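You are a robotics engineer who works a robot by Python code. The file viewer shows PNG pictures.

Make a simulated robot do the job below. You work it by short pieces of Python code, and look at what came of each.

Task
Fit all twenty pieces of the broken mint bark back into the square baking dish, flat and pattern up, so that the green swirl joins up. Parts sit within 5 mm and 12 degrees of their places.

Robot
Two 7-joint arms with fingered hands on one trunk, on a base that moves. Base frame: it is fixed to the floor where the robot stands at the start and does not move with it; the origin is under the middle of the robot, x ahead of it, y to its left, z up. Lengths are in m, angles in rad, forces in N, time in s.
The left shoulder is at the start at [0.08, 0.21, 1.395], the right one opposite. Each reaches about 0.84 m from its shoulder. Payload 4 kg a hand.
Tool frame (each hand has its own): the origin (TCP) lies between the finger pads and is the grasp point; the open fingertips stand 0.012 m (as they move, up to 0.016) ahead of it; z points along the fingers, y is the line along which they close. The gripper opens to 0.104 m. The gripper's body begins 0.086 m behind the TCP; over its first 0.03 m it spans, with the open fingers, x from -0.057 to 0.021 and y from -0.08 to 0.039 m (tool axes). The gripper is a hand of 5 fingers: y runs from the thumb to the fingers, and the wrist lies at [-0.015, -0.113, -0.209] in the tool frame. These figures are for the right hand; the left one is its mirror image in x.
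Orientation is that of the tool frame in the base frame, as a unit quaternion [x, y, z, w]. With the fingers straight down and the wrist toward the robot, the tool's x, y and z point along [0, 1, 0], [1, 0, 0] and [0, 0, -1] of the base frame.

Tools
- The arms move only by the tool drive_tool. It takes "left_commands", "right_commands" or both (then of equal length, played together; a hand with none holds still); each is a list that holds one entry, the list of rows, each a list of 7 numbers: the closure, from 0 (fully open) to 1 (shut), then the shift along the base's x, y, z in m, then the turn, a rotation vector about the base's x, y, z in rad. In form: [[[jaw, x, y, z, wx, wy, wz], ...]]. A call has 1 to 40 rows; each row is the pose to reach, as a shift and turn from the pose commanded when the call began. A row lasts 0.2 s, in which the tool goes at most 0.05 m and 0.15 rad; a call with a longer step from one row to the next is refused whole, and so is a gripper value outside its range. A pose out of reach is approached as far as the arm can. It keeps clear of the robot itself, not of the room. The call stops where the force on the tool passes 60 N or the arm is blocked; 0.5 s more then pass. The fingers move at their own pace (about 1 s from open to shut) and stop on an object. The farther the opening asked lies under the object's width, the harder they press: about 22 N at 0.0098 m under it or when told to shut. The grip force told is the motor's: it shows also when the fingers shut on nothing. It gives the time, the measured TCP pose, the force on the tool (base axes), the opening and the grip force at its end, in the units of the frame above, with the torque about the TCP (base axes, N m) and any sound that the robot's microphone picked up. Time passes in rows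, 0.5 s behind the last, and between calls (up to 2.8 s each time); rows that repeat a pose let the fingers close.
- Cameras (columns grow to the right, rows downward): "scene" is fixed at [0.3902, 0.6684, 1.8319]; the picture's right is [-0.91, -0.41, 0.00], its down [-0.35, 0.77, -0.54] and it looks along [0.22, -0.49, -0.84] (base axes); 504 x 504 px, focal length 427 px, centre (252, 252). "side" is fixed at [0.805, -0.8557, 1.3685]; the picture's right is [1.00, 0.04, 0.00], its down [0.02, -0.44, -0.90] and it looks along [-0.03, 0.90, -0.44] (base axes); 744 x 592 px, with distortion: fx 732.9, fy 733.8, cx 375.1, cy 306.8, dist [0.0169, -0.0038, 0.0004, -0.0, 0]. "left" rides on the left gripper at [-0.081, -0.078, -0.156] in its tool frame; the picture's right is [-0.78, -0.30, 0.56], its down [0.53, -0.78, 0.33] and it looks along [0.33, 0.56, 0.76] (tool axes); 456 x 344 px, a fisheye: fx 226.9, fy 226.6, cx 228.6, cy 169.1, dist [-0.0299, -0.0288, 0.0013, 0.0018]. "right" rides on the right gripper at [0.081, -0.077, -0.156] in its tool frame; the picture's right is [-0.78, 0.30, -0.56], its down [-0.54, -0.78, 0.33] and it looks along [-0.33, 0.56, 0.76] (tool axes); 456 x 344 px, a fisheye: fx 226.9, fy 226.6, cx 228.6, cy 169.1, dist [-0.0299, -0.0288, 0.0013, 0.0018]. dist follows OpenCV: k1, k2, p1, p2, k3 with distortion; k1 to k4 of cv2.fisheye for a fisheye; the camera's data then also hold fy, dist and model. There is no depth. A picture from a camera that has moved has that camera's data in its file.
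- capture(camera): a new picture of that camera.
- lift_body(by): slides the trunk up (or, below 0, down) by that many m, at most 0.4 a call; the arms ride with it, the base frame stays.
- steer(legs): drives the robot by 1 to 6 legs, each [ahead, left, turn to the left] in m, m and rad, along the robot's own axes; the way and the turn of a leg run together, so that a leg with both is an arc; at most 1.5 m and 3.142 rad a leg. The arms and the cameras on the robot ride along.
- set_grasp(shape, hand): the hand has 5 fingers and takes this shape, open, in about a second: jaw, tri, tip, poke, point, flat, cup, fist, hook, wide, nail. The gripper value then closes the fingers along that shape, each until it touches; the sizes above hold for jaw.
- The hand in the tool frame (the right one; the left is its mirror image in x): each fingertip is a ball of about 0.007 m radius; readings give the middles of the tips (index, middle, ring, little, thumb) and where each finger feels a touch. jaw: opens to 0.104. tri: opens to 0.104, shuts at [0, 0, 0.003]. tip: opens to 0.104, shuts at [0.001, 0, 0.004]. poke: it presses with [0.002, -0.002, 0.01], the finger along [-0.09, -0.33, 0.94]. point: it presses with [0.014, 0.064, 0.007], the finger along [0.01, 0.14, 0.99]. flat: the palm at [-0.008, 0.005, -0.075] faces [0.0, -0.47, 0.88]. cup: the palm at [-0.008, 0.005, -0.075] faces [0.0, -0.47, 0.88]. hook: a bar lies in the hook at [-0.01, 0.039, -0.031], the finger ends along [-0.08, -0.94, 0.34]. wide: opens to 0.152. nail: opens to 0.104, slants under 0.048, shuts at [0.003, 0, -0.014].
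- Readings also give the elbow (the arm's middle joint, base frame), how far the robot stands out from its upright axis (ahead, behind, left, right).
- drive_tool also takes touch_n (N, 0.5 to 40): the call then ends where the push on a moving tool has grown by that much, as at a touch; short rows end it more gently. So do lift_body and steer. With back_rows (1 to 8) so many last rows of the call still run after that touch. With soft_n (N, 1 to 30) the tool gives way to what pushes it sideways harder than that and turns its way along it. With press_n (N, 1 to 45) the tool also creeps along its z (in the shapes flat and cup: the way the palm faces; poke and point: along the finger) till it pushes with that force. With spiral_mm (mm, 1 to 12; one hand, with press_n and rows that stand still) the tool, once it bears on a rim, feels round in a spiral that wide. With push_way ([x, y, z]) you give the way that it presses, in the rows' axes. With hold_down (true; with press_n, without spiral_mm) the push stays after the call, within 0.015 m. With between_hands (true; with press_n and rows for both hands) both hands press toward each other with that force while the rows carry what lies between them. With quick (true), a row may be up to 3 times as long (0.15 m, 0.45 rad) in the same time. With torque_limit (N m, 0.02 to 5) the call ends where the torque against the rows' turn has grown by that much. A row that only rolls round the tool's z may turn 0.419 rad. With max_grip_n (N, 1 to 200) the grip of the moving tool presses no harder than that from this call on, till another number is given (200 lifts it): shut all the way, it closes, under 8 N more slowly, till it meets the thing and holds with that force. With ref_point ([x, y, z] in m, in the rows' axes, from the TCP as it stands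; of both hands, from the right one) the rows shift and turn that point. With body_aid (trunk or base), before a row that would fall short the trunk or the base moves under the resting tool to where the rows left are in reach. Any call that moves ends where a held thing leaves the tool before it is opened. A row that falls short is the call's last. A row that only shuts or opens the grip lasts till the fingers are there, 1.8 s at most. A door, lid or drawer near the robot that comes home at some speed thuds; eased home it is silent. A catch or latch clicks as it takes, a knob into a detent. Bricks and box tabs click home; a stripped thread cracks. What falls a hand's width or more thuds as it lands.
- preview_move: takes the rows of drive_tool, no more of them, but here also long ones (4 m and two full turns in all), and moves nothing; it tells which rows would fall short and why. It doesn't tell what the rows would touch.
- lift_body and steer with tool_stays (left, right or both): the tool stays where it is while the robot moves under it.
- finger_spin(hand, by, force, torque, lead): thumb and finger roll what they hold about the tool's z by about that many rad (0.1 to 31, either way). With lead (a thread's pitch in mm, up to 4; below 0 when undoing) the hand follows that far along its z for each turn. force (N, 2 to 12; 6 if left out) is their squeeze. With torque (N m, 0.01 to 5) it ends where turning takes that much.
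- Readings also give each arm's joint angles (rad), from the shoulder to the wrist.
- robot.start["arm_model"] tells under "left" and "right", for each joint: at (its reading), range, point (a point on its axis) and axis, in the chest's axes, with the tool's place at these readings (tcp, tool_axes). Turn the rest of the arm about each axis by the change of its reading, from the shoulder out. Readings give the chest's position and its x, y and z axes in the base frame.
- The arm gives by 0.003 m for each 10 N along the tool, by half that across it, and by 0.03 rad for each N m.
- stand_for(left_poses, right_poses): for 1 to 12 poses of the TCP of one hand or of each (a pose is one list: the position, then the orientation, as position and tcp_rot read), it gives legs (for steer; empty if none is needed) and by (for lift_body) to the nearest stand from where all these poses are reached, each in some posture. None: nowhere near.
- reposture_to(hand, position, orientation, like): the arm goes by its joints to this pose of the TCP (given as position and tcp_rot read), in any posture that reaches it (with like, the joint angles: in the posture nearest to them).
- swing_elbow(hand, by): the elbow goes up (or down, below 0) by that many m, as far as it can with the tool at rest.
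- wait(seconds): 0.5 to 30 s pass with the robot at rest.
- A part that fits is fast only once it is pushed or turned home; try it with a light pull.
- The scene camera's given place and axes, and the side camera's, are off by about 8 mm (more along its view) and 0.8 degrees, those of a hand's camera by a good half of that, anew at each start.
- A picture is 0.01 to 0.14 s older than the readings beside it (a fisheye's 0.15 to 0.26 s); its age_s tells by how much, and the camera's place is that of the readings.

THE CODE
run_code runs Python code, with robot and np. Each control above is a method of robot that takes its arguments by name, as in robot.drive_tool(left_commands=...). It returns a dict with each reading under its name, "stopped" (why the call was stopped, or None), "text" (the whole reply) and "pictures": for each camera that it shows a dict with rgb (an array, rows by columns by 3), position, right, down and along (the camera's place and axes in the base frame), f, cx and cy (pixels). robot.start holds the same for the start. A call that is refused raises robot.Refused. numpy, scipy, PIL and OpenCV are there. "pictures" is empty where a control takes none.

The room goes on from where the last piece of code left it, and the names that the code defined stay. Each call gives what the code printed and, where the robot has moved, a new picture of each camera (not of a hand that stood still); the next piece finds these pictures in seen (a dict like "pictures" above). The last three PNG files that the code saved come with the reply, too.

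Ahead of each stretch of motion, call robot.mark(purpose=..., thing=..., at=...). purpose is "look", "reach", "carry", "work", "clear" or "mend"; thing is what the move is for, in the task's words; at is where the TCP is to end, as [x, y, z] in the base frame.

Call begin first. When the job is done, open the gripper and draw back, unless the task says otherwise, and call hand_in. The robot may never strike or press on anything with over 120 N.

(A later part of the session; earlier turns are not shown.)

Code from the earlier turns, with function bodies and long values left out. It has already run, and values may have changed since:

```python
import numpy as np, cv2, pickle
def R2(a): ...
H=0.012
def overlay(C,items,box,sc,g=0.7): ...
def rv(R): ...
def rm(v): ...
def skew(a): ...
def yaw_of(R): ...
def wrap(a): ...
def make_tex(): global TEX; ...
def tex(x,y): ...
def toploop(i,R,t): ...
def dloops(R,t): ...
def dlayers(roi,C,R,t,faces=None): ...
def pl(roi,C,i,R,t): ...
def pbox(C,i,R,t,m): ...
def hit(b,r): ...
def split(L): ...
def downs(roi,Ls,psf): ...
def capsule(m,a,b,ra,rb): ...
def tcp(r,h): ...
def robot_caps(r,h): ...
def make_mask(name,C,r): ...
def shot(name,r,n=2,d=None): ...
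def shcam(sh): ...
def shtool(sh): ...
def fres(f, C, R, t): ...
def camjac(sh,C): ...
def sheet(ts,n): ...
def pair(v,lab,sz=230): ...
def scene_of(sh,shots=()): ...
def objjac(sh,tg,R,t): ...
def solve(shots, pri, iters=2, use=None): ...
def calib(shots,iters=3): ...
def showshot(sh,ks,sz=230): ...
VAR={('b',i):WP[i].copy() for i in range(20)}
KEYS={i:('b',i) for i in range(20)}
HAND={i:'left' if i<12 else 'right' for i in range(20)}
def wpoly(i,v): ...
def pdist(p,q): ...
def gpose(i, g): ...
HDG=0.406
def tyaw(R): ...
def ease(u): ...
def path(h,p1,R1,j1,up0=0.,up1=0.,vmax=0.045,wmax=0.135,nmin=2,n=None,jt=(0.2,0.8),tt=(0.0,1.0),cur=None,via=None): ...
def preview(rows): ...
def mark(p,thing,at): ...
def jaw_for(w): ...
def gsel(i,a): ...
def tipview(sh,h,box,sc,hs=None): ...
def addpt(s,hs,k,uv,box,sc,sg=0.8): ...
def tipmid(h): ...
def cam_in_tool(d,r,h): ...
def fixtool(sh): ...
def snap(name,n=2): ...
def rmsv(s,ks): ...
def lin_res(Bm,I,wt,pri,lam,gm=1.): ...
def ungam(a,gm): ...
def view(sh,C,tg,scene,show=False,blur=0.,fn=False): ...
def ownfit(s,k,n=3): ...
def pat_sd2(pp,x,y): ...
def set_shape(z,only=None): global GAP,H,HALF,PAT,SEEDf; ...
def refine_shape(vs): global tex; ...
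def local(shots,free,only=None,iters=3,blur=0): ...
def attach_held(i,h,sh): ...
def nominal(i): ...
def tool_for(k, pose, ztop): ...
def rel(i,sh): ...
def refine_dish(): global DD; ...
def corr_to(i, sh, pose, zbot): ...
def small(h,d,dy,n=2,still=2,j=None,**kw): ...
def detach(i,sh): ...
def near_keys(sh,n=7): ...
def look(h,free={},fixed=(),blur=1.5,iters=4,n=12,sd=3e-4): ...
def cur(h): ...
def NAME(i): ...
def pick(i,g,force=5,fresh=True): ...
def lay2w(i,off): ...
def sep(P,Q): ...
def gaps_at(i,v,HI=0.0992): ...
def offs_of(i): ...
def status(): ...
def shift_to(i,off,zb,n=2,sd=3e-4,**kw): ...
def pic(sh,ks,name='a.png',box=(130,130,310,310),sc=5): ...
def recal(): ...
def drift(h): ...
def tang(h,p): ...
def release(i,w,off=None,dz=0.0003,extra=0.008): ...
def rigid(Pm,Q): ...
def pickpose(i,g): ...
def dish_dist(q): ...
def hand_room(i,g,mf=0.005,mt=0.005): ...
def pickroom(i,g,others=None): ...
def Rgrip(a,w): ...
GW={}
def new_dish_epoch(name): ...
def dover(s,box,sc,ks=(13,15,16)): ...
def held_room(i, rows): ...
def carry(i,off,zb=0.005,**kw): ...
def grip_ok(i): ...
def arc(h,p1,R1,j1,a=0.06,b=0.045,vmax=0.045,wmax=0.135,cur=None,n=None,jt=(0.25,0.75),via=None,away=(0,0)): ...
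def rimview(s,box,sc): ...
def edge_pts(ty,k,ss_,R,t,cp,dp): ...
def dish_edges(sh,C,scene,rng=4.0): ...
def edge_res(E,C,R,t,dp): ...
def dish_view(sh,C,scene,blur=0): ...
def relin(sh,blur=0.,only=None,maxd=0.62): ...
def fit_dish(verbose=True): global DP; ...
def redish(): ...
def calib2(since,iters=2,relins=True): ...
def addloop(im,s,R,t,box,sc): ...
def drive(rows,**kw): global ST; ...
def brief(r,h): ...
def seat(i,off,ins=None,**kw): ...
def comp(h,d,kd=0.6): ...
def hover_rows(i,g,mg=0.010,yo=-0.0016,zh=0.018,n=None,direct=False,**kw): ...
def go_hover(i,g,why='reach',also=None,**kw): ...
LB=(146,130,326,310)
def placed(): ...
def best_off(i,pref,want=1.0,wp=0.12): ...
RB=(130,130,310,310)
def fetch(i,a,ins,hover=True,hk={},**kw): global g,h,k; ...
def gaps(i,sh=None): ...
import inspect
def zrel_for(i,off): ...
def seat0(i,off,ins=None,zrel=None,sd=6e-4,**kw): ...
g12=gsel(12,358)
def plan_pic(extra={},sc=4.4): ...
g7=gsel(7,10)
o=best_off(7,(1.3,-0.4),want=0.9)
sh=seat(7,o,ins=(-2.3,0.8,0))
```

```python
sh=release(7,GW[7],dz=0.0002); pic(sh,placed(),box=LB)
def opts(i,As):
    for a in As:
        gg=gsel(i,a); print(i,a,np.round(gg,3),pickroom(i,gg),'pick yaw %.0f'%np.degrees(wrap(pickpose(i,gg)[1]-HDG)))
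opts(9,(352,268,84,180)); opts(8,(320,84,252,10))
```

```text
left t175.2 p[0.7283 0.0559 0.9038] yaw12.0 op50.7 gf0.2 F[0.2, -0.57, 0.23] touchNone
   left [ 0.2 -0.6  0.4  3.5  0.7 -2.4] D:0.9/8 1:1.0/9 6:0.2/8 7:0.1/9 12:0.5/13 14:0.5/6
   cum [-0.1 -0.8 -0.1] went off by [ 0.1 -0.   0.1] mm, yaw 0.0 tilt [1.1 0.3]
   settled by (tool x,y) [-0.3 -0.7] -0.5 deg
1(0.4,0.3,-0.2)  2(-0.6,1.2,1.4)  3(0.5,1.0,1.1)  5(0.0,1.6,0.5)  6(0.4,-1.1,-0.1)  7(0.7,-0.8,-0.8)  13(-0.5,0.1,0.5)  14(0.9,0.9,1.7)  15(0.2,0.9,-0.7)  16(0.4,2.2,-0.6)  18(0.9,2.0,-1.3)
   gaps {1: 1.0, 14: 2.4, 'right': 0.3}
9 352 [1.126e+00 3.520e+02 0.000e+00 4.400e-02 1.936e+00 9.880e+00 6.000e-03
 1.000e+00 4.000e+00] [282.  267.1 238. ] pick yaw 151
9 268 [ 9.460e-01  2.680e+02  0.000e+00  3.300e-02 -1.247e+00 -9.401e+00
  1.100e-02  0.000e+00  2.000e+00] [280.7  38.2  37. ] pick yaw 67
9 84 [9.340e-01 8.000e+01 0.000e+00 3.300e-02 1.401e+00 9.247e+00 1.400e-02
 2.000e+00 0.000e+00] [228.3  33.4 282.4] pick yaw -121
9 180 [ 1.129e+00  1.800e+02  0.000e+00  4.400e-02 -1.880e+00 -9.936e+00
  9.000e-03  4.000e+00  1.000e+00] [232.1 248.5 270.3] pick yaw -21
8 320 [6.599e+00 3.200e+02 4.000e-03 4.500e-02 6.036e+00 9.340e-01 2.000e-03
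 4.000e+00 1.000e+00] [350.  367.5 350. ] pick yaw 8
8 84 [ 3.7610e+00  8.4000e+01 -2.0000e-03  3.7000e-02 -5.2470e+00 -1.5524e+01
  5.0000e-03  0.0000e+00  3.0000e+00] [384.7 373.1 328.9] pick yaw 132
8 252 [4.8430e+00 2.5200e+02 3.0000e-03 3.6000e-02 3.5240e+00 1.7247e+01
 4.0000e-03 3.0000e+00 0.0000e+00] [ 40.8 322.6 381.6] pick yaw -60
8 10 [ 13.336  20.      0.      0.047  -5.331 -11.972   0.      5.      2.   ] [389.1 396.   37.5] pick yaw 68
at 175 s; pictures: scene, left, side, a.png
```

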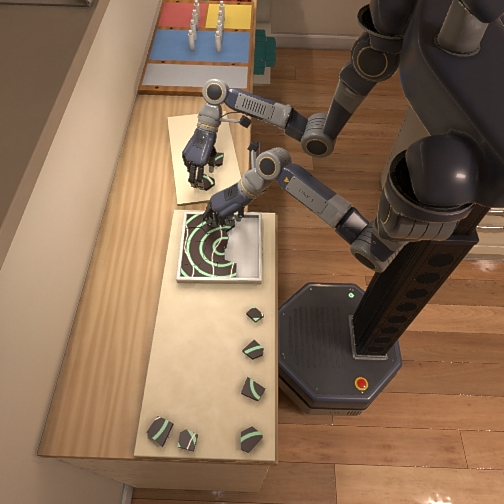

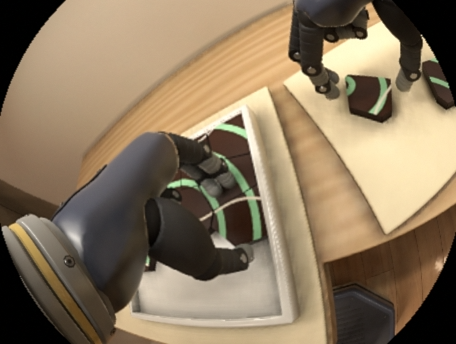

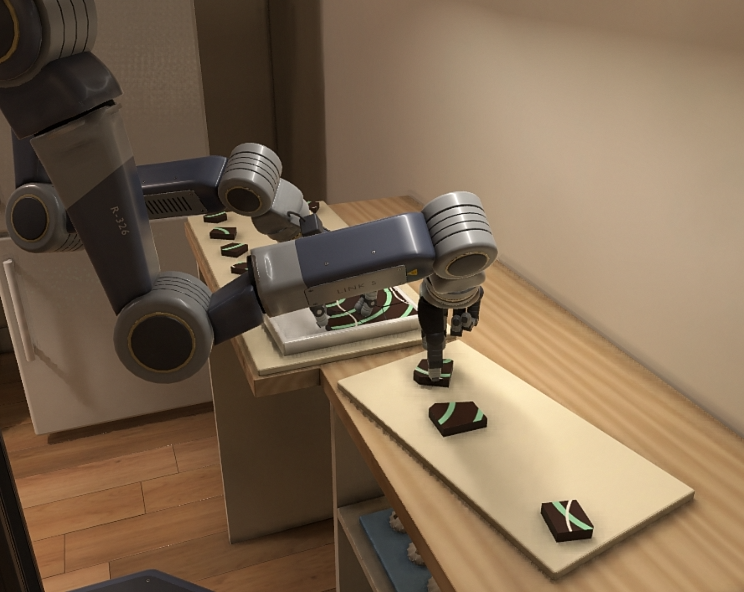

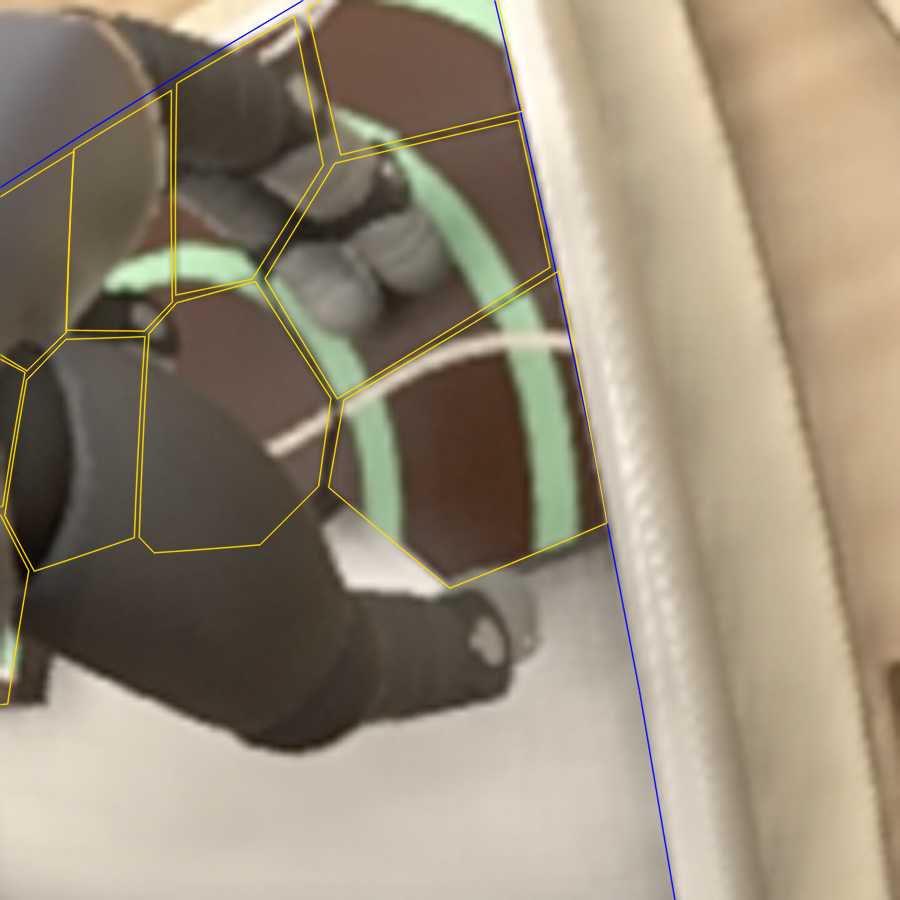

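```python
np.set_printoptions(suppress=True,linewidth=200)
for i in (12,9,8,10,11,4,17,0,19):
    seen_=set()
    for a in range(0,360,10):
        try: gg=gsel(i,a)
        except Exception as e: continue
        if gg is None: continue
        key=(gg[7],gg[8])
        seen_.add(key)
    best={}
    for a in range(0,360,6):
        try: gg=gsel(i,a)
        except Exception: continue
        key=(gg[7],gg[8])
        if key not in best or gg[0]<best[key][0]: best[key]=gg
    for key,gg in sorted(best.items(),key=lambda t:t[1][0]):
        if gg[0]<7: print(i,HAND[i],'cost %.1f a %d w %.0f wedge %.0f margin %.0f'%(gg[0],gg[1],gg[3]*1e3,abs(gg[4]+gg[5]),gg[6]*1e3),pickroom(i,gg),'pick %.0f place %.0f'%(np.degrees(wrap(pickpose(i,gg)[1]-HDG)),np.degrees(wrap(np.radians(gg[1]+1)))))
    print('   at',VAR[KEYS[i]].round(3))
```

```text
12 right cost 0.7 a 256 w 43 wedge 9 margin 12 [140.1 126.1  88.9] pick -37 place -103
12 right cost 0.7 a 72 w 43 wedge 9 margin 7 [ 75.6  88.8 134.7] pick 139 place 73
12 right cost 1.0 a 172 w 46 wedge 11 margin 8 [38.  33.5 77.7] pick -121 place 173
12 right cost 1.0 a 358 w 46 wedge 11 margin 7 [73.2 65.6 35. ] pick 65 place -1
   at [ 0.852 -0.057  1.583]
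9 left cost 0.9 a 80 w 33 wedge 11 margin 14 [228.3  33.4 282.4] pick -121 place 81
9 left cost 0.9 a 268 w 33 wedge 11 margin 11 [280.7  38.2  37. ] pick 67 place -91
9 left cost 1.1 a 352 w 44 wedge 12 margin 6 [282.  267.1 238. ] pick 151 place -7
9 left cost 1.1 a 180 w 44 wedge 12 margin 9 [232.1 248.5 270.3] pick -21 place -179
   at [ 0.475  0.432 -3.1  ]
8 left cost 3.2 a 190 w 47 wedge 17 margin 4 [326.4  37.6 390.7] pick -122 place -169
8 left cost 3.8 a 84 w 37 wedge 21 margin 5 [384.7 373.1 328.9] pick 132 place 85
8 left cost 4.8 a 252 w 36 wedge 21 margin 4 [ 40.8 322.6 381.6] pick -60 place -107
8 left cost 6.6 a 320 w 45 wedge 7 margin 2 [350.  367.5 350. ] pick 8 place -39
   at [0.439 0.527 1.243]
10 left cost 0.2 a 184 w 36 wedge 5 margin 6 [143.3  35.7  33. ] pick -131 place -175
10 left cost 0.6 a 6 w 36 wedge 5 margin 5 [40.6 27.4 40.5] pick 51 place 7
10 left cost 3.7 a 266 w 36 wedge 22 margin 9 [ 39.1 142.9  42. ] pick -49 place -93
10 left cost 4.6 a 72 w 37 wedge 22 margin 4 [ 29.6 190.7  38.4] pick 117 place 73
   at [0.511 0.351 1.199]
11 left cost 0.0 a 2 w 25 wedge 2 margin 6 [90.3 33.8 56.5] pick 48 place 3
11 left cost 0.1 a 180 w 25 wedge 2 margin 8 [60.3 46.2 41.9] pick -134 place -179
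11 left cost 0.7 a 268 w 32 wedge 7 margin 4 [43.4 55.5 41.1] pick -46 place -91
11 left cost 1.3 a 86 w 32 wedge 7 margin 4 [33.9 93.  52.4] pick 132 place 87
   at [0.545 0.268 1.216]
4 left cost 0.2 a 88 w 34 wedge 5 margin 5 [ 28.3 391.4  31.6] pick 77 place 89
4 left cost 0.5 a 182 w 35 wedge 8 margin 7 [376.1 358.8   5.5] pick 171 place -177
4 left cost 0.7 a 6 w 35 wedge 8 margin 4 [  3.8   8.3 366.3] pick -5 place 7
4 left cost 1.6 a 262 w 34 wedge 5 margin 4 [327.   29.2  37.1] pick -109 place -97
   at [0.555 0.583 0.206]
17 right cost 0.0 a 180 w 54 wedge 0 margin 6 [220.2 202.6 208.7] pick -1 place -179
17 right cost 0.0 a 0 w 54 wedge 0 margin 11 [199.6 217.2 211.4] pick 179 place 1
17 right cost 2.1 a 86 w 44 wedge 16 margin 16 [243.7 245.5  31.6] pick -95 place 87
17 right cost 2.2 a 258 w 44 wedge 16 margin 11 [ 29.1  32.6 243.8] pick 77 place -101
   at [ 0.873 -0.154  3.53 ]
0 left cost 0.8 a 178 w 40 wedge 10 margin 14 [  7.5   1.8 329.2] pick 158 place 179
0 left cost 0.8 a 352 w 40 wedge 10 margin 9 [314.7 330.9   6. ] pick -28 place -7
0 left cost 1.8 a 266 w 43 wedge 15 margin 9 [ 30.1 297.3 372.7] pick -114 place -93
0 left cost 1.8 a 76 w 43 wedge 15 margin 11 [365.  374.5  32.4] pick 56 place 77
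   at [0.616 0.588 0.05 ]
19 right cost 0.0 a 180 w 35 wedge 2 margin 11 [381.1 398.2 405.2] pick 168 place -179
19 right cost 0.0 a 88 w 40 wedge 0 margin 7 [359.3 354.8 430.3] pick 76 place 89
19 right cost 0.0 a 268 w 40 wedge 0 margin 7 [428.2 432.6 363.7] pick -104 place -91
19 right cost 0.0 a 2 w 35 wedge 2 margin 9 [412.8 395.5 392.3] pick -10 place 3
   at [ 0.967 -0.319  0.2  ]
at 175 s; pictures: none, as the robot has not moved
```

```python
g9=gsel(9,268)
# check that the later placing pose is in reach
def place_tool(i,g,off=(0,0,0),z=0.012):
    c,a,w=pickpose(i,g); P=VAR[KEYS[i]]; L=lay2w(i,off); dy=L[2]-P[2]
    return np.r_[L[:2]+R2(dy)@(c-P[:2]),VAR['D'][3]+z],Rgrip(a+dy,w)
def pv_seq(h,poses):
    R0,p0=cur(h); rows=[]; y0=wrap(tyaw(R0)-HDG); pl,yl=p0,y0
    for p,R in poses:
        y=wrap(tyaw(R)-HDG)
        for f in np.linspace(0,1,7)[1:]:
            q=pl+(p-pl)*f+[0,0,0.04*np.sin(np.pi*f)]; yy=yl+(y-yl)*f; rows.append([0.5,*(q-p0),0,0,yy-y0])
        pl,yl=p,y
    return preview({h:[[float(v) for v in r] for r in rows]})
def pk(i,g): c,a,w=pickpose(i,g); return np.r_[c,0.885],Rgrip(a,w)
g8=gsel(8,252)
print(pv_seq('left',[pk(9,g9),place_tool(9,g9),pk(8,g8),place_tool(8,g8)]))
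```

```text
every row is in reach
left fingertips at the last pose, as now bent (base frame): [[0.682, 0.036, 0.902], [0.698, 0.038, 0.902], [0.711, 0.081, 0.962], [0.723, 0.084, 0.968], [0.684, 0.103, 0.902]]
at 175 s; pictures: scene, side
```

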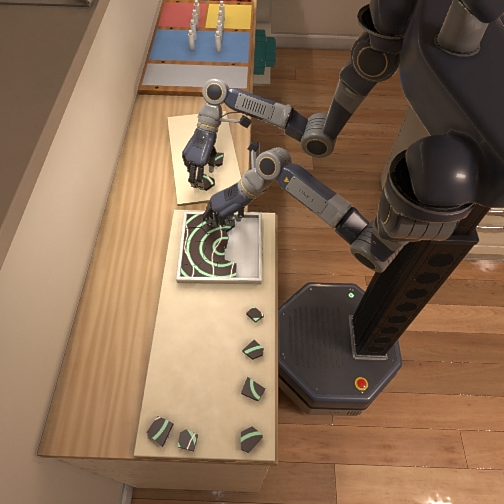

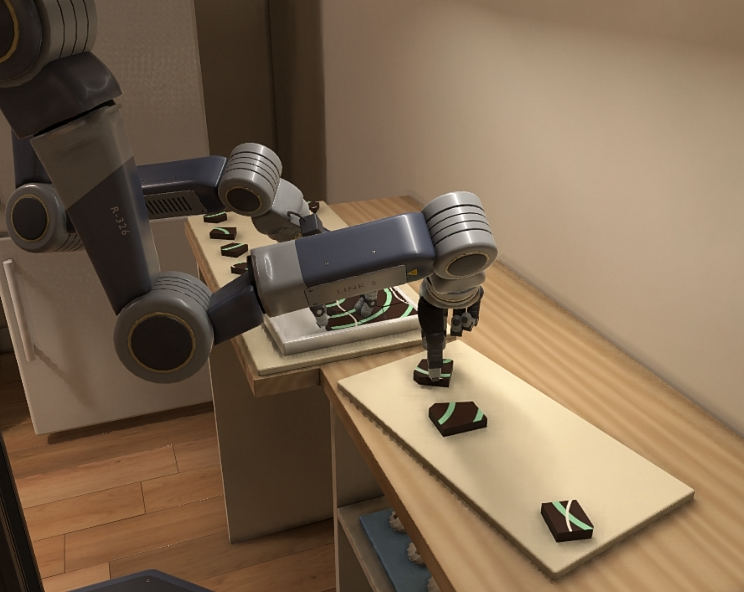

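```python
ok=go_hover(9,g9); print(ok)
if ok:
    look('left',{KEYS[9]:[5e-4,5e-4,0.02]})
    o=best_off(12,(-2.0,-0.6),want=1.8)
    sh=fetch(12,g12,tuple(o),hover=False)
```

```text
left t179.5 p[0.4768 0.436  0.9029] yaw67.0 op41.5 gf0.1 F[-0.26, 0.21, 0.05] touchNone
True
   left [ 1.1 -0.6  0.5  0.2 -1.2 -2.8] 0:0.3/10 4:0.2/18 9:0.4/5 10:0.7/9
   cum [ 1.4 -0.6  0.7] went off by [ 1.7 -0.1  0.9] mm, yaw -0.2 tilt [0.3 0.8]
   aim [-2.  -0.6  0. ] {2: 2.4, 5: 4.0, 14: 2.1}
   right [ 0.   0.3 -0.2  3.   1.2  0.2] D:1.2/8 1:0.5/8 2:0.2/7 3:0.5/5 6:0.4/14 7:0.5/14 12:0.2/11 14:0.5/7 15:0.2/5 16:0.5/5 17:0.8/13 18:0.4/7
   pick shift [ -0.2  -1.1 -15.6] [-0.1  0.1  0.1] w 46.9
right t181.9 p[ 0.8513 -0.0563  0.887 ] yaw65.7 op41.4 gf5.8 F[0.07, -0.1, 0.18] touch[0.8, -0.5, -0.8]
   right [ 0.6 -0.4 -1.3  3.2  0.6  0.4] D:1.2/8 1:0.4/9 2:0.3/8 3:0.8/6 6:0.4/15 7:0.5/15 12:0.7/12 14:0.5/8 15:0.4/6 16:0.6/6 17:0.9/14 18:0.3/7
   piece moved [ 0.8 -1.6  0.9]
in hand [-1.4 -3.7  1.3]
   touch under the tips [ 0.8 -0.5 -0.8]
   rows 13 room on the way 8.9 mm
right t185.0 p[0.6644 0.1422 0.91  ] yaw-1.8 op41.2 gf5.9 F[-0.19, 0.25, -0.35] touch[0.0, -0.9, 0.0]
   right [ 0.9 -2.2 -0.5 -0.9  0.3 -0.1] D:1.1/8 2:0.9/8 3:0.3/8 5:0.5/7 12:0.9/5 13:0.8/8 15:0.7/7 16:0.6/7
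   cum [ 0.5 -1.  -1.4] went off by [ 0.8 -0.8 -0.8] mm, yaw -0.1 tilt [0.9 0.1]
piece 12 off (-1.1, -0.7) mm, -2.2 deg; bottom 2.1 mm over the rim; tilt [-0.3 -0.9] in hand [-0.7 -3.6  1.5]
   gaps {2: 1.3, 5: 3.1, 14: 1.2}
1(0.5,0.5,-0.1)  2(-0.7,1.1,-0.3)  3(0.5,0.8,1.3)  5(0.3,1.6,0.1)  6(0.4,-0.7,0.1)  7(0.7,-0.8,-0.4)  13(-0.6,0.3,0.8)  14(0.7,1.1,0.9)  15(0.3,0.7,-0.3)  16(0.3,2.0,-1.6)  18(0.6,1.8,-1.7)
at 185 s; pictures: scene, right, left, side, a.png
```

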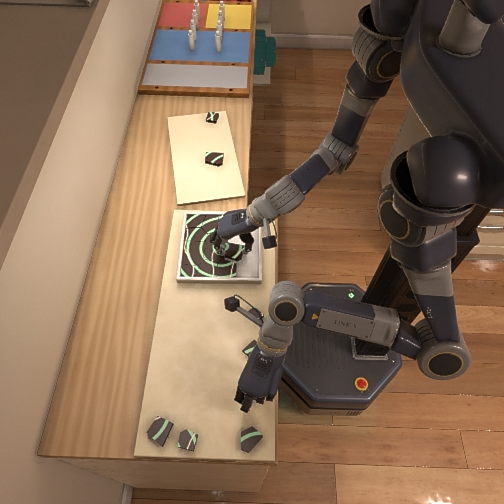

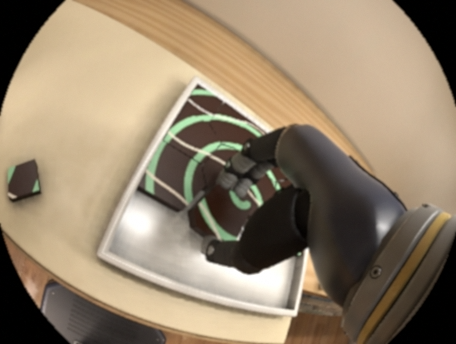

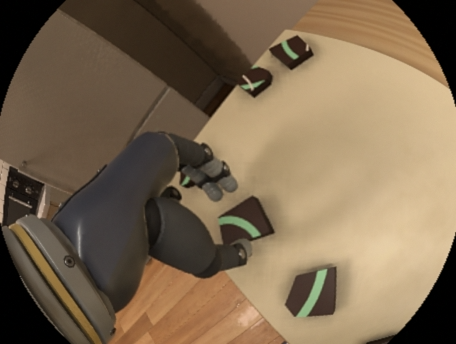

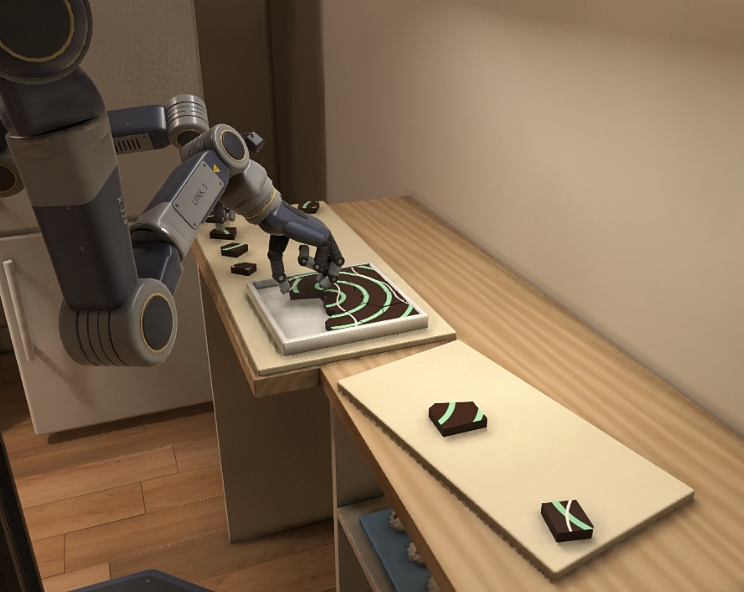

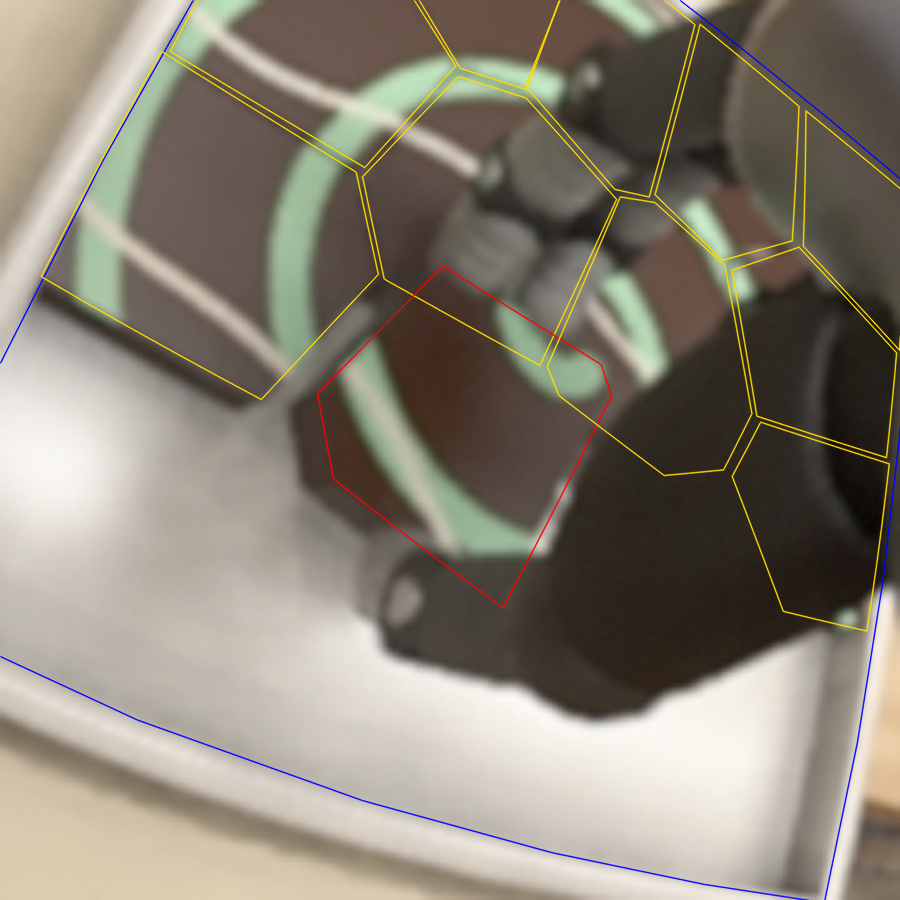

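```python
o=np.array([0.5,1.3,0.0]); print({j:round(float(s)*1e3,1) for j,s in gaps_at(12,lay2w(12,o),0.0994).items()})
sh=seat(12,o,ins=(-1.8,0.2,0)); pic(sh,placed(),box=RB)
```

```text
{2: 0.0, 5: 1.4, 14: 1.5}
   release height 10.0
right t186.9 p[0.6662 0.1455 0.9052] yaw0.2 op40.5 gf6.2 F[0.08, 0.44, -0.67] touch[0.0, 1.4, 0.9]
   mean F [0.08, 0.44, -0.67]
   right [ 1.9 -0.7  0.4  1.4  0.4  0.3] D:1.2/8 3:0.4/7 5:0.5/7 12:0.4/6 13:0.4/6 15:0.2/7
   cum [ 0.9 -0.8 -0.3] went off by [0.6 0.1 1.1] mm, yaw -0.1 tilt [0.6 0.2]
piece 12 off (0.6, 1.4) mm, 0.3 deg; bottom -4.0 mm over the rim; tilt [-0.1 -0.7] | tool over rim (read) 11.5 in hand [-0.8 -3.9  1.5]
   gaps {2: -0.2, 5: 0.8, 14: 1.6}
1(0.5,0.5,-0.1)  2(-0.7,1.1,-0.3)  3(0.6,0.6,1.3)  5(0.3,1.3,-0.1)  6(0.4,-0.7,0.1)  7(0.7,-0.8,-0.4)  13(-0.5,0.2,1.1)  14(0.7,1.1,0.9)  15(0.4,0.7,-0.7)  16(0.3,2.0,-1.6)  18(0.6,1.8,-1.7)
at 187 s; pictures: scene, right, side, a.png
```

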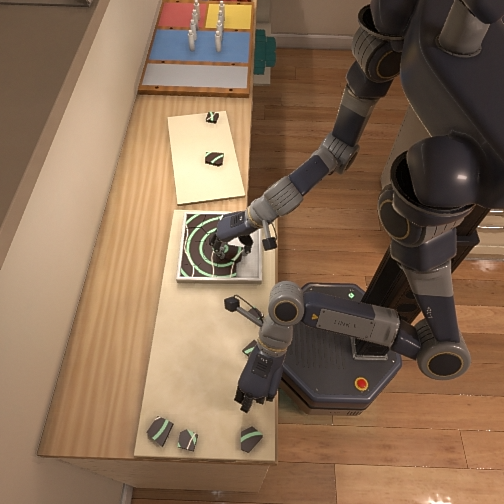

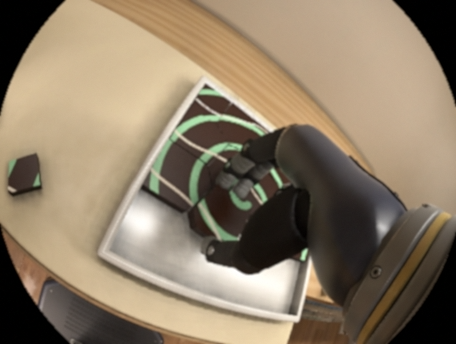

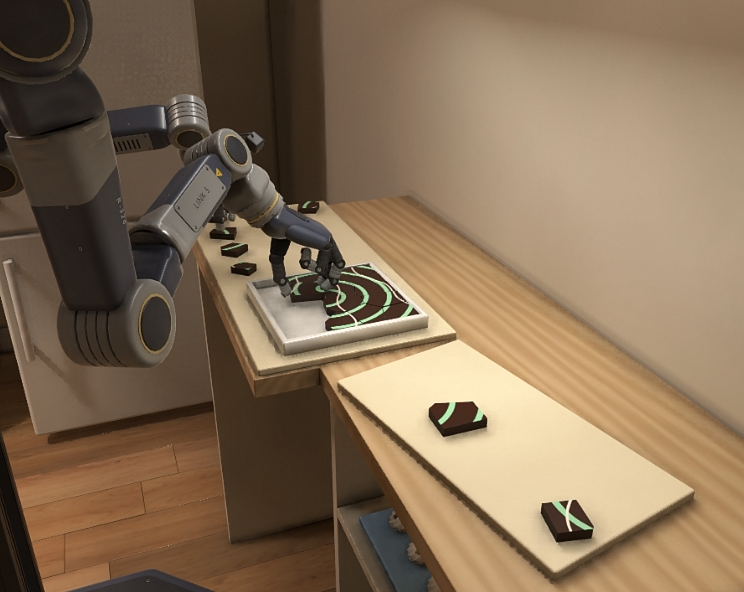

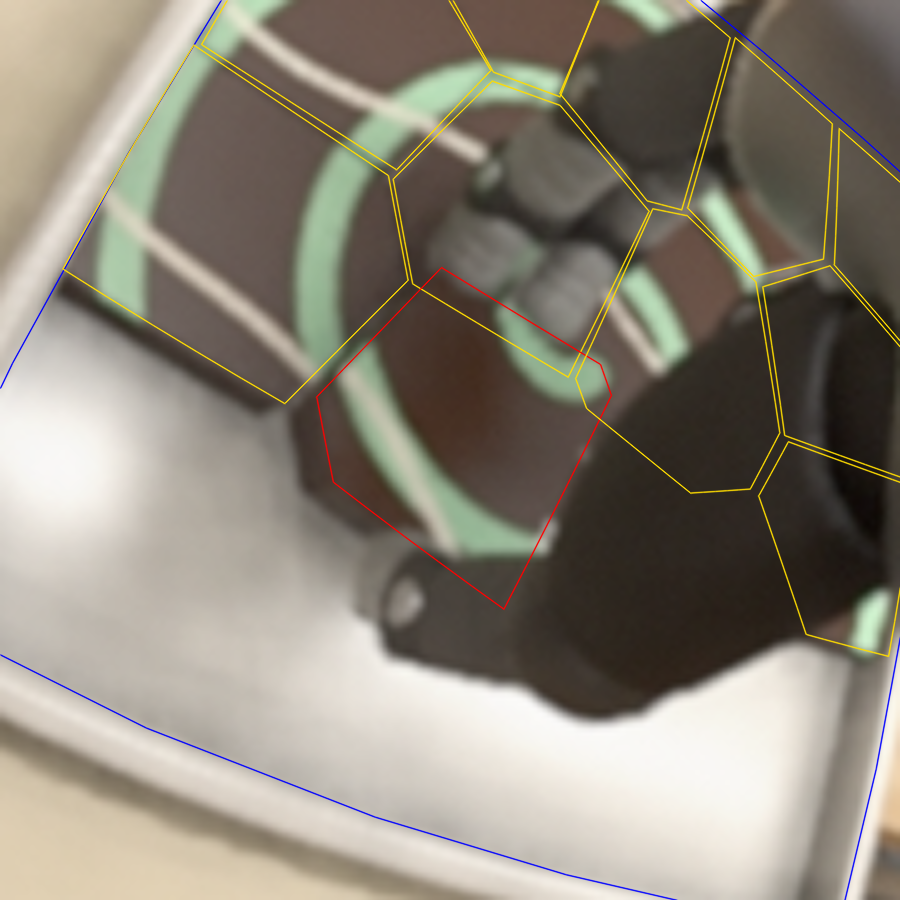

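```python
sh=release(12,GW[12],dz=0.0); pic(sh,placed(),box=RB)
for a in (86,258,0,180):
    gg=gsel(17,a); print(a,pv_seq('right',[pk(17,gg),place_tool(17,gg)])[:420])
```

```text
right t188.5 p[0.6663 0.1455 0.9054] yaw0.2 op54.9 gf0.0 F[-0.01, 0.01, -0.17] touchNone
   right [ 2.  -0.8  0.6  0.7 -0.2  0.6] D:0.9/8 2:0.5/12 3:0.3/6 5:0.6/6 12:0.3/7 13:0.3/6 14:0.7/8 15:0.2/5
   cum [ 0.9 -0.7 -0.1] went off by [ 0.1 -0.   0.2] mm, yaw 0.0 tilt [0.7 0.1]
   settled by (tool x,y) [-0.6  0.2] 0.5 deg
1(0.5,0.5,-0.1)  2(-0.0,1.2,-0.0)  3(0.6,0.6,1.2)  5(0.3,1.1,0.1)  6(0.4,-0.7,0.1)  7(0.7,-0.8,-0.4)  12(0.9,0.7,0.8)  13(-0.5,0.3,0.7)  14(0.4,0.8,-0.1)  15(0.3,0.8,-0.4)  16(0.3,2.0,-1.6)  18(0.6,1.8,-1.7)
   gaps {2: 0.1, 5: 1.2, 14: 0.9}
86 every row is in reach
right fingertips at the last pose, as now bent (base frame): [[0.591, 0.199, 0.903], [0.608, 0.204, 0.903], [0.637, 0.17, 0.963], [0.649, 0.173, 0.969], [0.623, 0.136, 0.903]]
258 every row is in reach
right fingertips at the last pose, as now bent (base frame): [[0.628, 0.137, 0.903], [0.61, 0.134, 0.903], [0.585, 0.171, 0.963], [0.573, 0.17, 0.969], [0.604, 0.203, 0.903]]
0 every row is in reach
right fingertips at the last pose, as now bent (base frame): [[0.639, 0.191, 0.903], [0.645, 0.174, 0.903], [0.614, 0.142, 0.963], [0.618, 0.131, 0.969], [0.579, 0.154, 0.903]]
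180 right hand would fall short: row 12 (row 12: joint 7 at its end (1 is at the shoulder); short by 0.044 m and 0.332 rad; another posture of the arm reaches the last pose; with body_aid the robot looks for a place from which the rows are in reach)
right fingertips at the last pose, as now bent (base frame): [[0.582, 0.146, 0.903], [0.576, 0.163, 0.903], [0.607, 0.194, 0.963], [0.604, 0.206, 0.969], [0.642, 0.183, 0.903
at 189 s; pictures: scene, right, side, a.png
```

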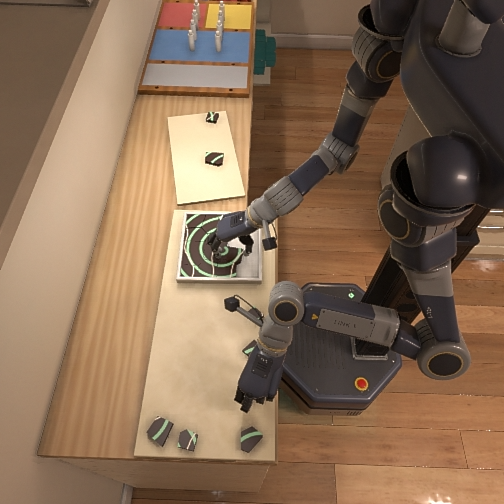

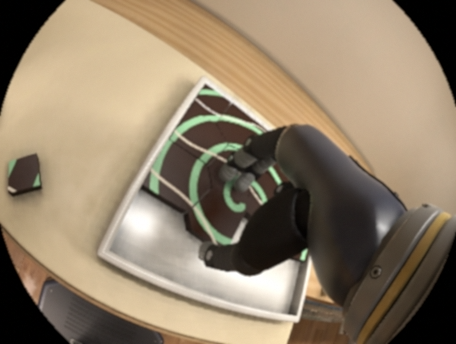

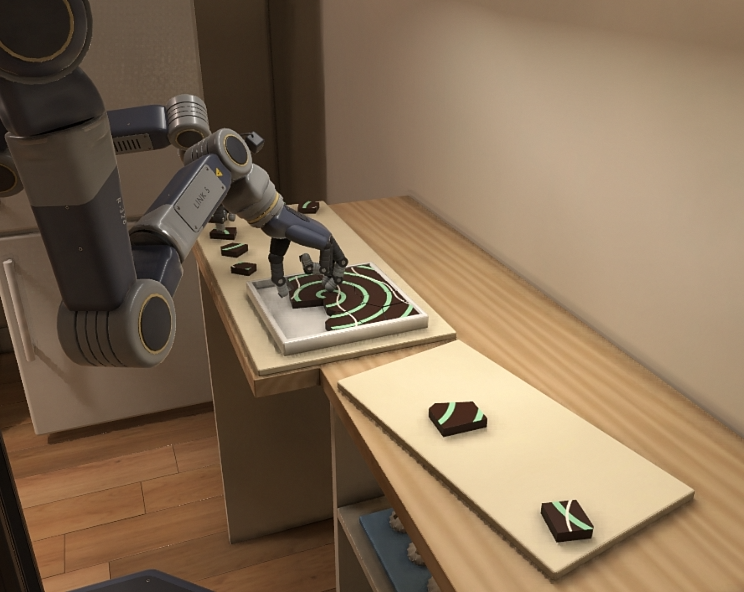

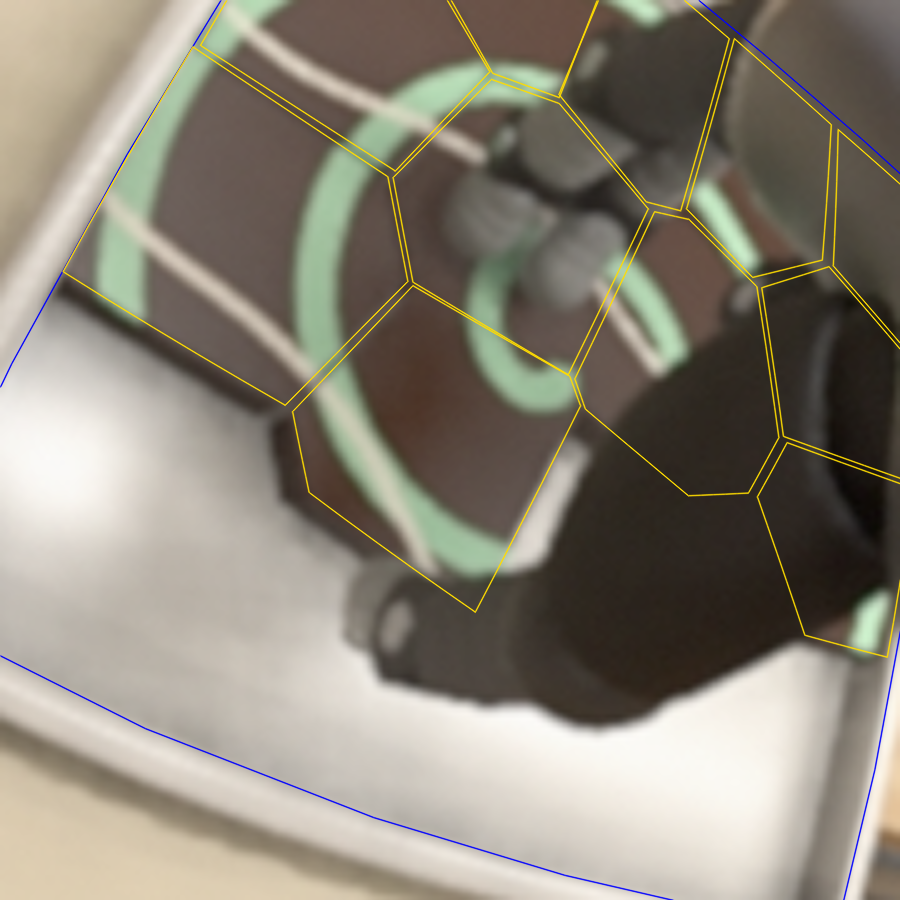

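```python
g17=gsel(17,86)
o=best_off(17,(0.0,-0.8),want=2.0); print(o)
sh=fetch(17,g17,(0.0,-1.0,0))
```

```text
aim [-0.2 -0.  -0. ] {5: 1.7, 12: 1.2, 'near': 1.2, 'left': 1.4}
[-0.16430081 -0.03933358 -0.00033696]
right t192.4 p[ 0.871  -0.1556  0.9041] yaw-95.0 op53.1 gf0.0 F[0.17, -0.08, -0.62] touchNone
   right [-0.9 -1.5  0.2  1.5  2.9 -1.5] 17:1.2/20 19:0.7/11
   cum [-2.8  0.8  1.8] went off by [-4.1  1.7  2.2] mm, yaw 0.1 tilt [-0.4 -1.3]
   pick shift [  2.    1.7 -17.1] [ 0.3 -0.1 -1.6] w 45.0
right t195.0 p[ 0.8739 -0.1541  0.8864] yaw-96.7 op40.1 gf6.2 F[-0.19, 0.05, 0.01] touch[-0.2, -1.4, -0.7]
   right [-1.  -0.3  0.1 -0.8 -0.  -2.5] 17:0.9/19 19:0.4/9
   cum [-0.7  1.8  0.9] went off by [ 2.   1.2 -0.8] mm, yaw -0.3 tilt [-0.1 -1.1]
   piece moved [-1.1  2.1  1.9]
in hand [-0.4 -1.6  2.3]
   touch under the tips [-0.2 -1.4 -0.7]
   rows 29 room on the way 6.1 mm
right hand would fall short: row 27, 28, 29 (row 27: joint 7 at its end (1 is at the shoulder); short by 0.006 m and 2.164 rad; another posture of the arm reaches the last pose; with body_aid the robot looks for a place from which the rows are in reach)
right fingertips at the last pose, as now bent (base frame): [[0.598, 0.188, 0.907], [0.614, 0.196, 0.907], [0.64, 0.168, 0.972], [0.651, 0.17, 0.978], [0.623, 0.139, 0.907]]
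at 195 s; pictures: scene, right, side
```

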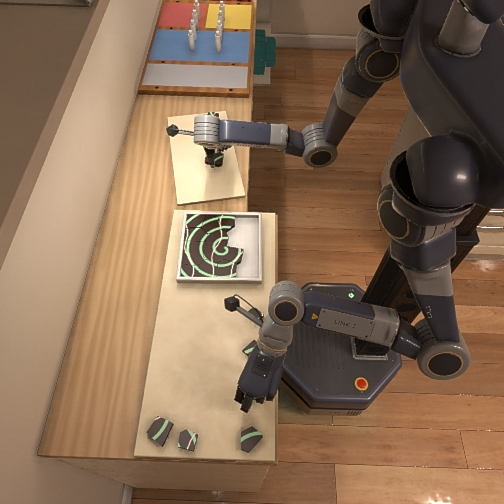

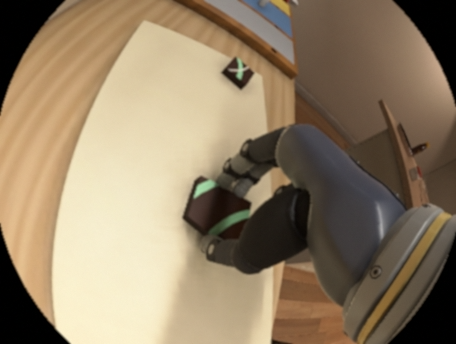

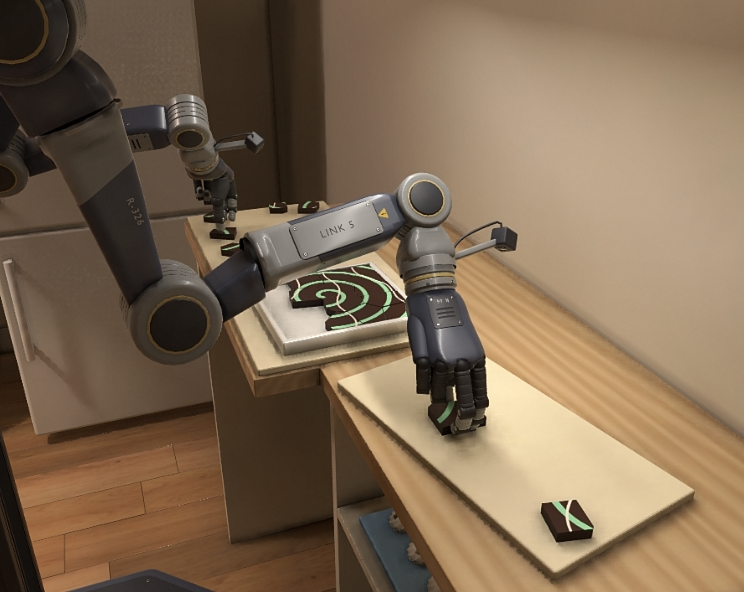

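```python
arc_old=arc
def unwrap_rows(rows):
    out=[]; prev=np.zeros(3)
    for r in rows:
        v=np.array(r[4:]); n=np.linalg.norm(v)
        if n>1.0:
            alt=v*(n-2*np.pi)/n
            if np.linalg.norm(alt-prev)<np.linalg.norm(v-prev): v=alt
        prev=v; out.append(list(r[:4])+[round(float(x),5) for x in v])
    return out
def arc(*a,**kw): return unwrap_rows(arc_old(*a,**kw))
i=17; h='right'; k=KEYS[i]; Rg,p=tool_for(k,lay2w(i,(0,-1.0,0)),VAR['D'][3]+H+0.003); Rg=Rgrip(tyaw(Rg),GW[i])
rows=arc(h,p,Rg,None,cur=cur(h)); print(np.round(rows,3)[-8:]); print(preview({h:rows})[:300], held_room(i,rows))
```

```text
[[ 1.    -0.208  0.257  0.061 -0.001  0.001  2.534]
 [ 1.    -0.219  0.27   0.06  -0.001  0.001  2.663]
 [ 1.    -0.23   0.283  0.059 -0.001  0.001  2.792]
 [ 1.    -0.24   0.296  0.056 -0.001  0.001  2.921]
 [ 1.    -0.251  0.309  0.052 -0.001  0.001  3.05 ]
 [ 1.    -0.26   0.32   0.04  -0.001  0.001  3.156]
 [ 1.    -0.261  0.322  0.028 -0.001  0.001  3.169]
 [ 1.    -0.261  0.322  0.025 -0.001  0.001  3.169]]
every row is in reach
right fingertips at the last pose, as now bent (base frame): [[0.598, 0.188, 0.907], [0.614, 0.196, 0.907], [0.64, 0.168, 0.972], [0.651, 0.17, 0.978], [0.623, 0.139, 0.907]] 0.006112962158042801
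at 195 s; pictures: scene, side
```

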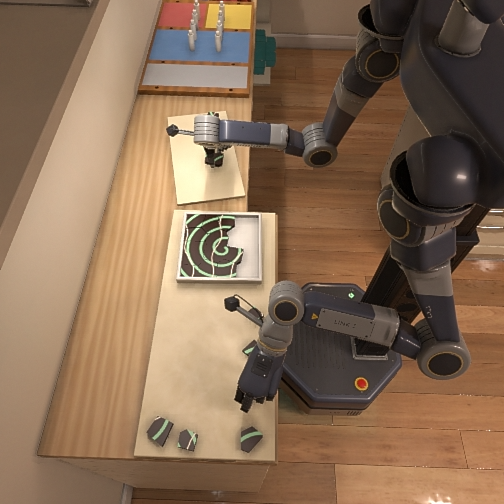

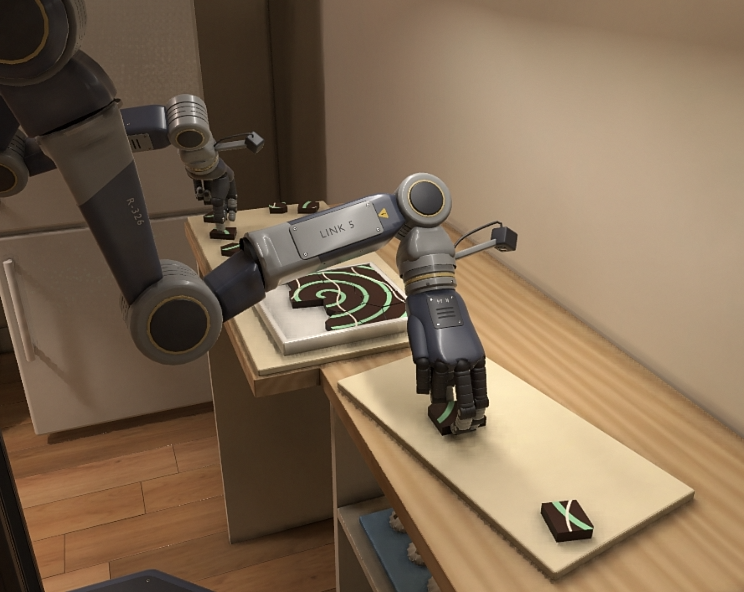

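```python
sh=carry(17,(0,-1.0,0),zb=0.004)
if sh is not None: pic(sh,placed(),box=RB); status()
```

```text
rows 29 room on the way 7.1 mm
right t201.3 p[0.6138 0.1672 0.9112] yaw84.8 op37.8 gf6.3 F[-0.14, -0.16, -0.26] touch[0.1, 0.9, -0.2]
   right [-0.2  0.5  1.6  2.6 -0.8 -0.6] D:0.4/8 2:0.4/7 11:0.8/6 12:0.9/10 14:0.7/10 15:0.5/5 16:0.3/6 17:0.8/8 18:0.5/7
   cum [ 0.2  0.  -0.4] went off by [ 0.9 -1.8 -1.4] mm, yaw 0.2 tilt [-0.1  1.3]
piece 17 off (0.1, -3.1) mm, -0.2 deg; bottom 2.4 mm over the rim; tilt [0.3 0. ] in hand [ 0.3 -1.9  2.5]
   gaps {5: 1.4, 12: -1.5, 'near': 1.4, 'left': 4.4}
1(0.5,0.5,-0.1)  2(-0.1,1.0,0.4)  3(0.6,0.6,1.2)  5(0.3,1.1,0.1)  6(0.4,-0.7,0.1)  7(0.7,-0.8,-0.4)  12(0.6,0.6,0.6)  13(-0.5,0.3,0.7)  14(0.7,1.3,1.3)  15(0.0,0.7,-0.1)  16(0.3,1.7,-1.1)  18(0.7,1.8,-1.6)
at 201 s; pictures: scene, right, side, a.png
```

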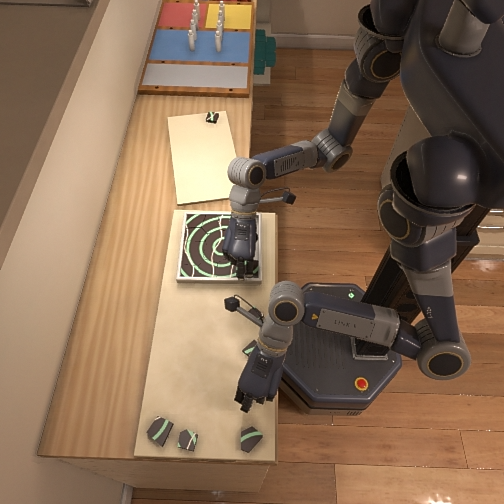

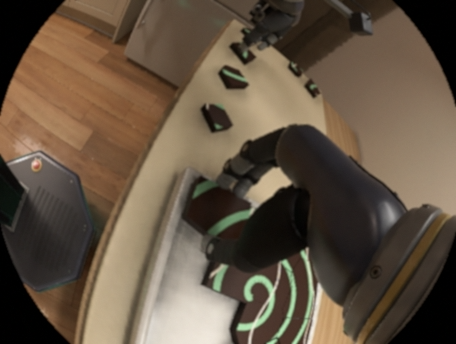

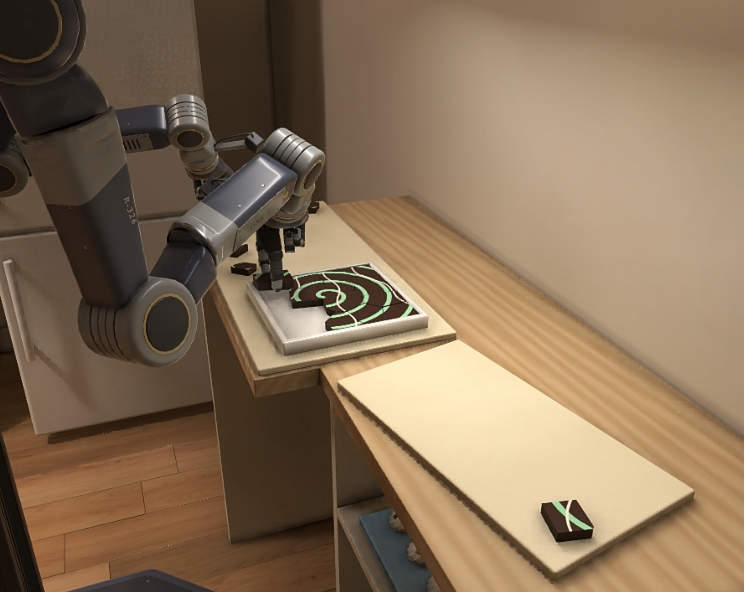

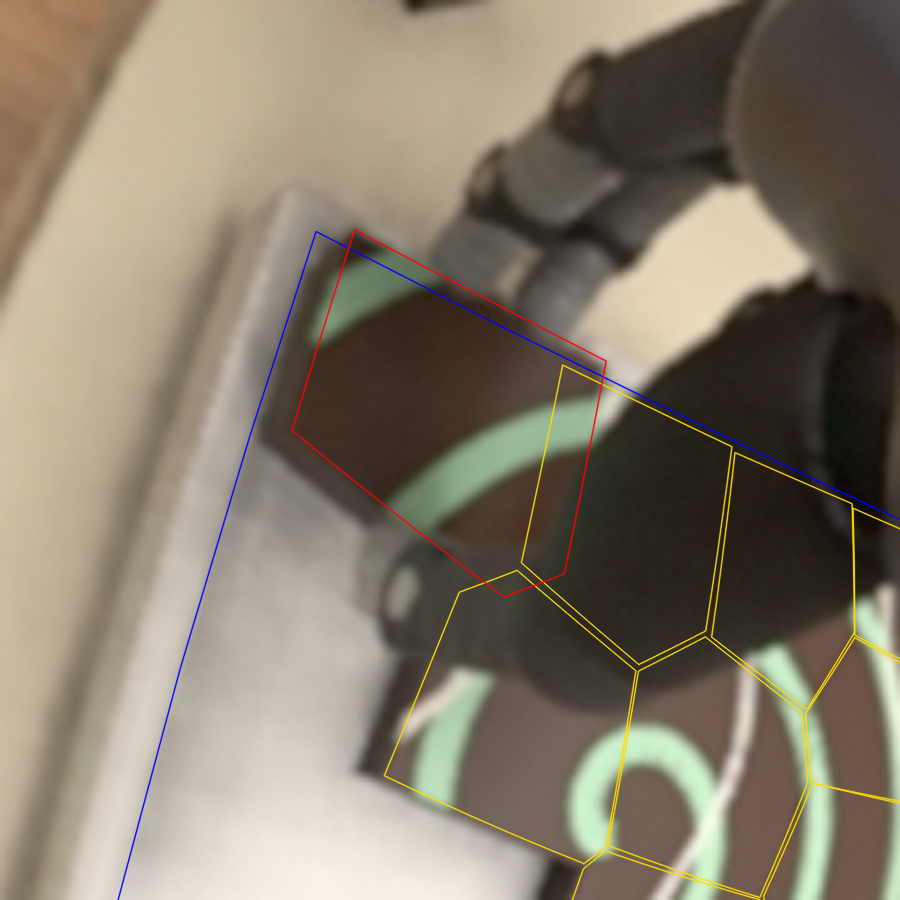

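```python
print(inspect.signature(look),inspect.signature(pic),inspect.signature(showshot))
print(VAR[k]*1e3)
for it in range(2):
    ss,sg=look('right',{k:[0.002,0.002,0.0004,0.01,0.01,0.08]},blur=1.0 if it else 1.5,iters=8); print(rel(17,ss[0]),(VAR[k]*1e3).round(1)); gaps(17,ss[0])
pic(ss[0],placed(),box=(170,165,270,265))
```

```text
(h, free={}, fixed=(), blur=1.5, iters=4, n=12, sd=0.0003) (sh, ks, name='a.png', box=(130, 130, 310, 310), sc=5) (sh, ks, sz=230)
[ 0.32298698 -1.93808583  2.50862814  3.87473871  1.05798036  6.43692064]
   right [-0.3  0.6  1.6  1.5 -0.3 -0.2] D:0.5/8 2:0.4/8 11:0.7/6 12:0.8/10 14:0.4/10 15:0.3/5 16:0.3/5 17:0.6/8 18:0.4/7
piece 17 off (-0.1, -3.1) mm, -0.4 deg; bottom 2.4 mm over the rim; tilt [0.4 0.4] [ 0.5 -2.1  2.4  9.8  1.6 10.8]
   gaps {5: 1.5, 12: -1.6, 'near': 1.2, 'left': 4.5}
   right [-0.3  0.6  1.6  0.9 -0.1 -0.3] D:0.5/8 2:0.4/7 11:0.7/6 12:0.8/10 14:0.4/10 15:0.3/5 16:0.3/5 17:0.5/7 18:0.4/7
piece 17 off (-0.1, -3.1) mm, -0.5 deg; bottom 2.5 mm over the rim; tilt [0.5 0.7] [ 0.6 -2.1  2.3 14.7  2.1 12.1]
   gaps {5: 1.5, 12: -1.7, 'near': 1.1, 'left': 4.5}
at 201 s; pictures: a.png
```

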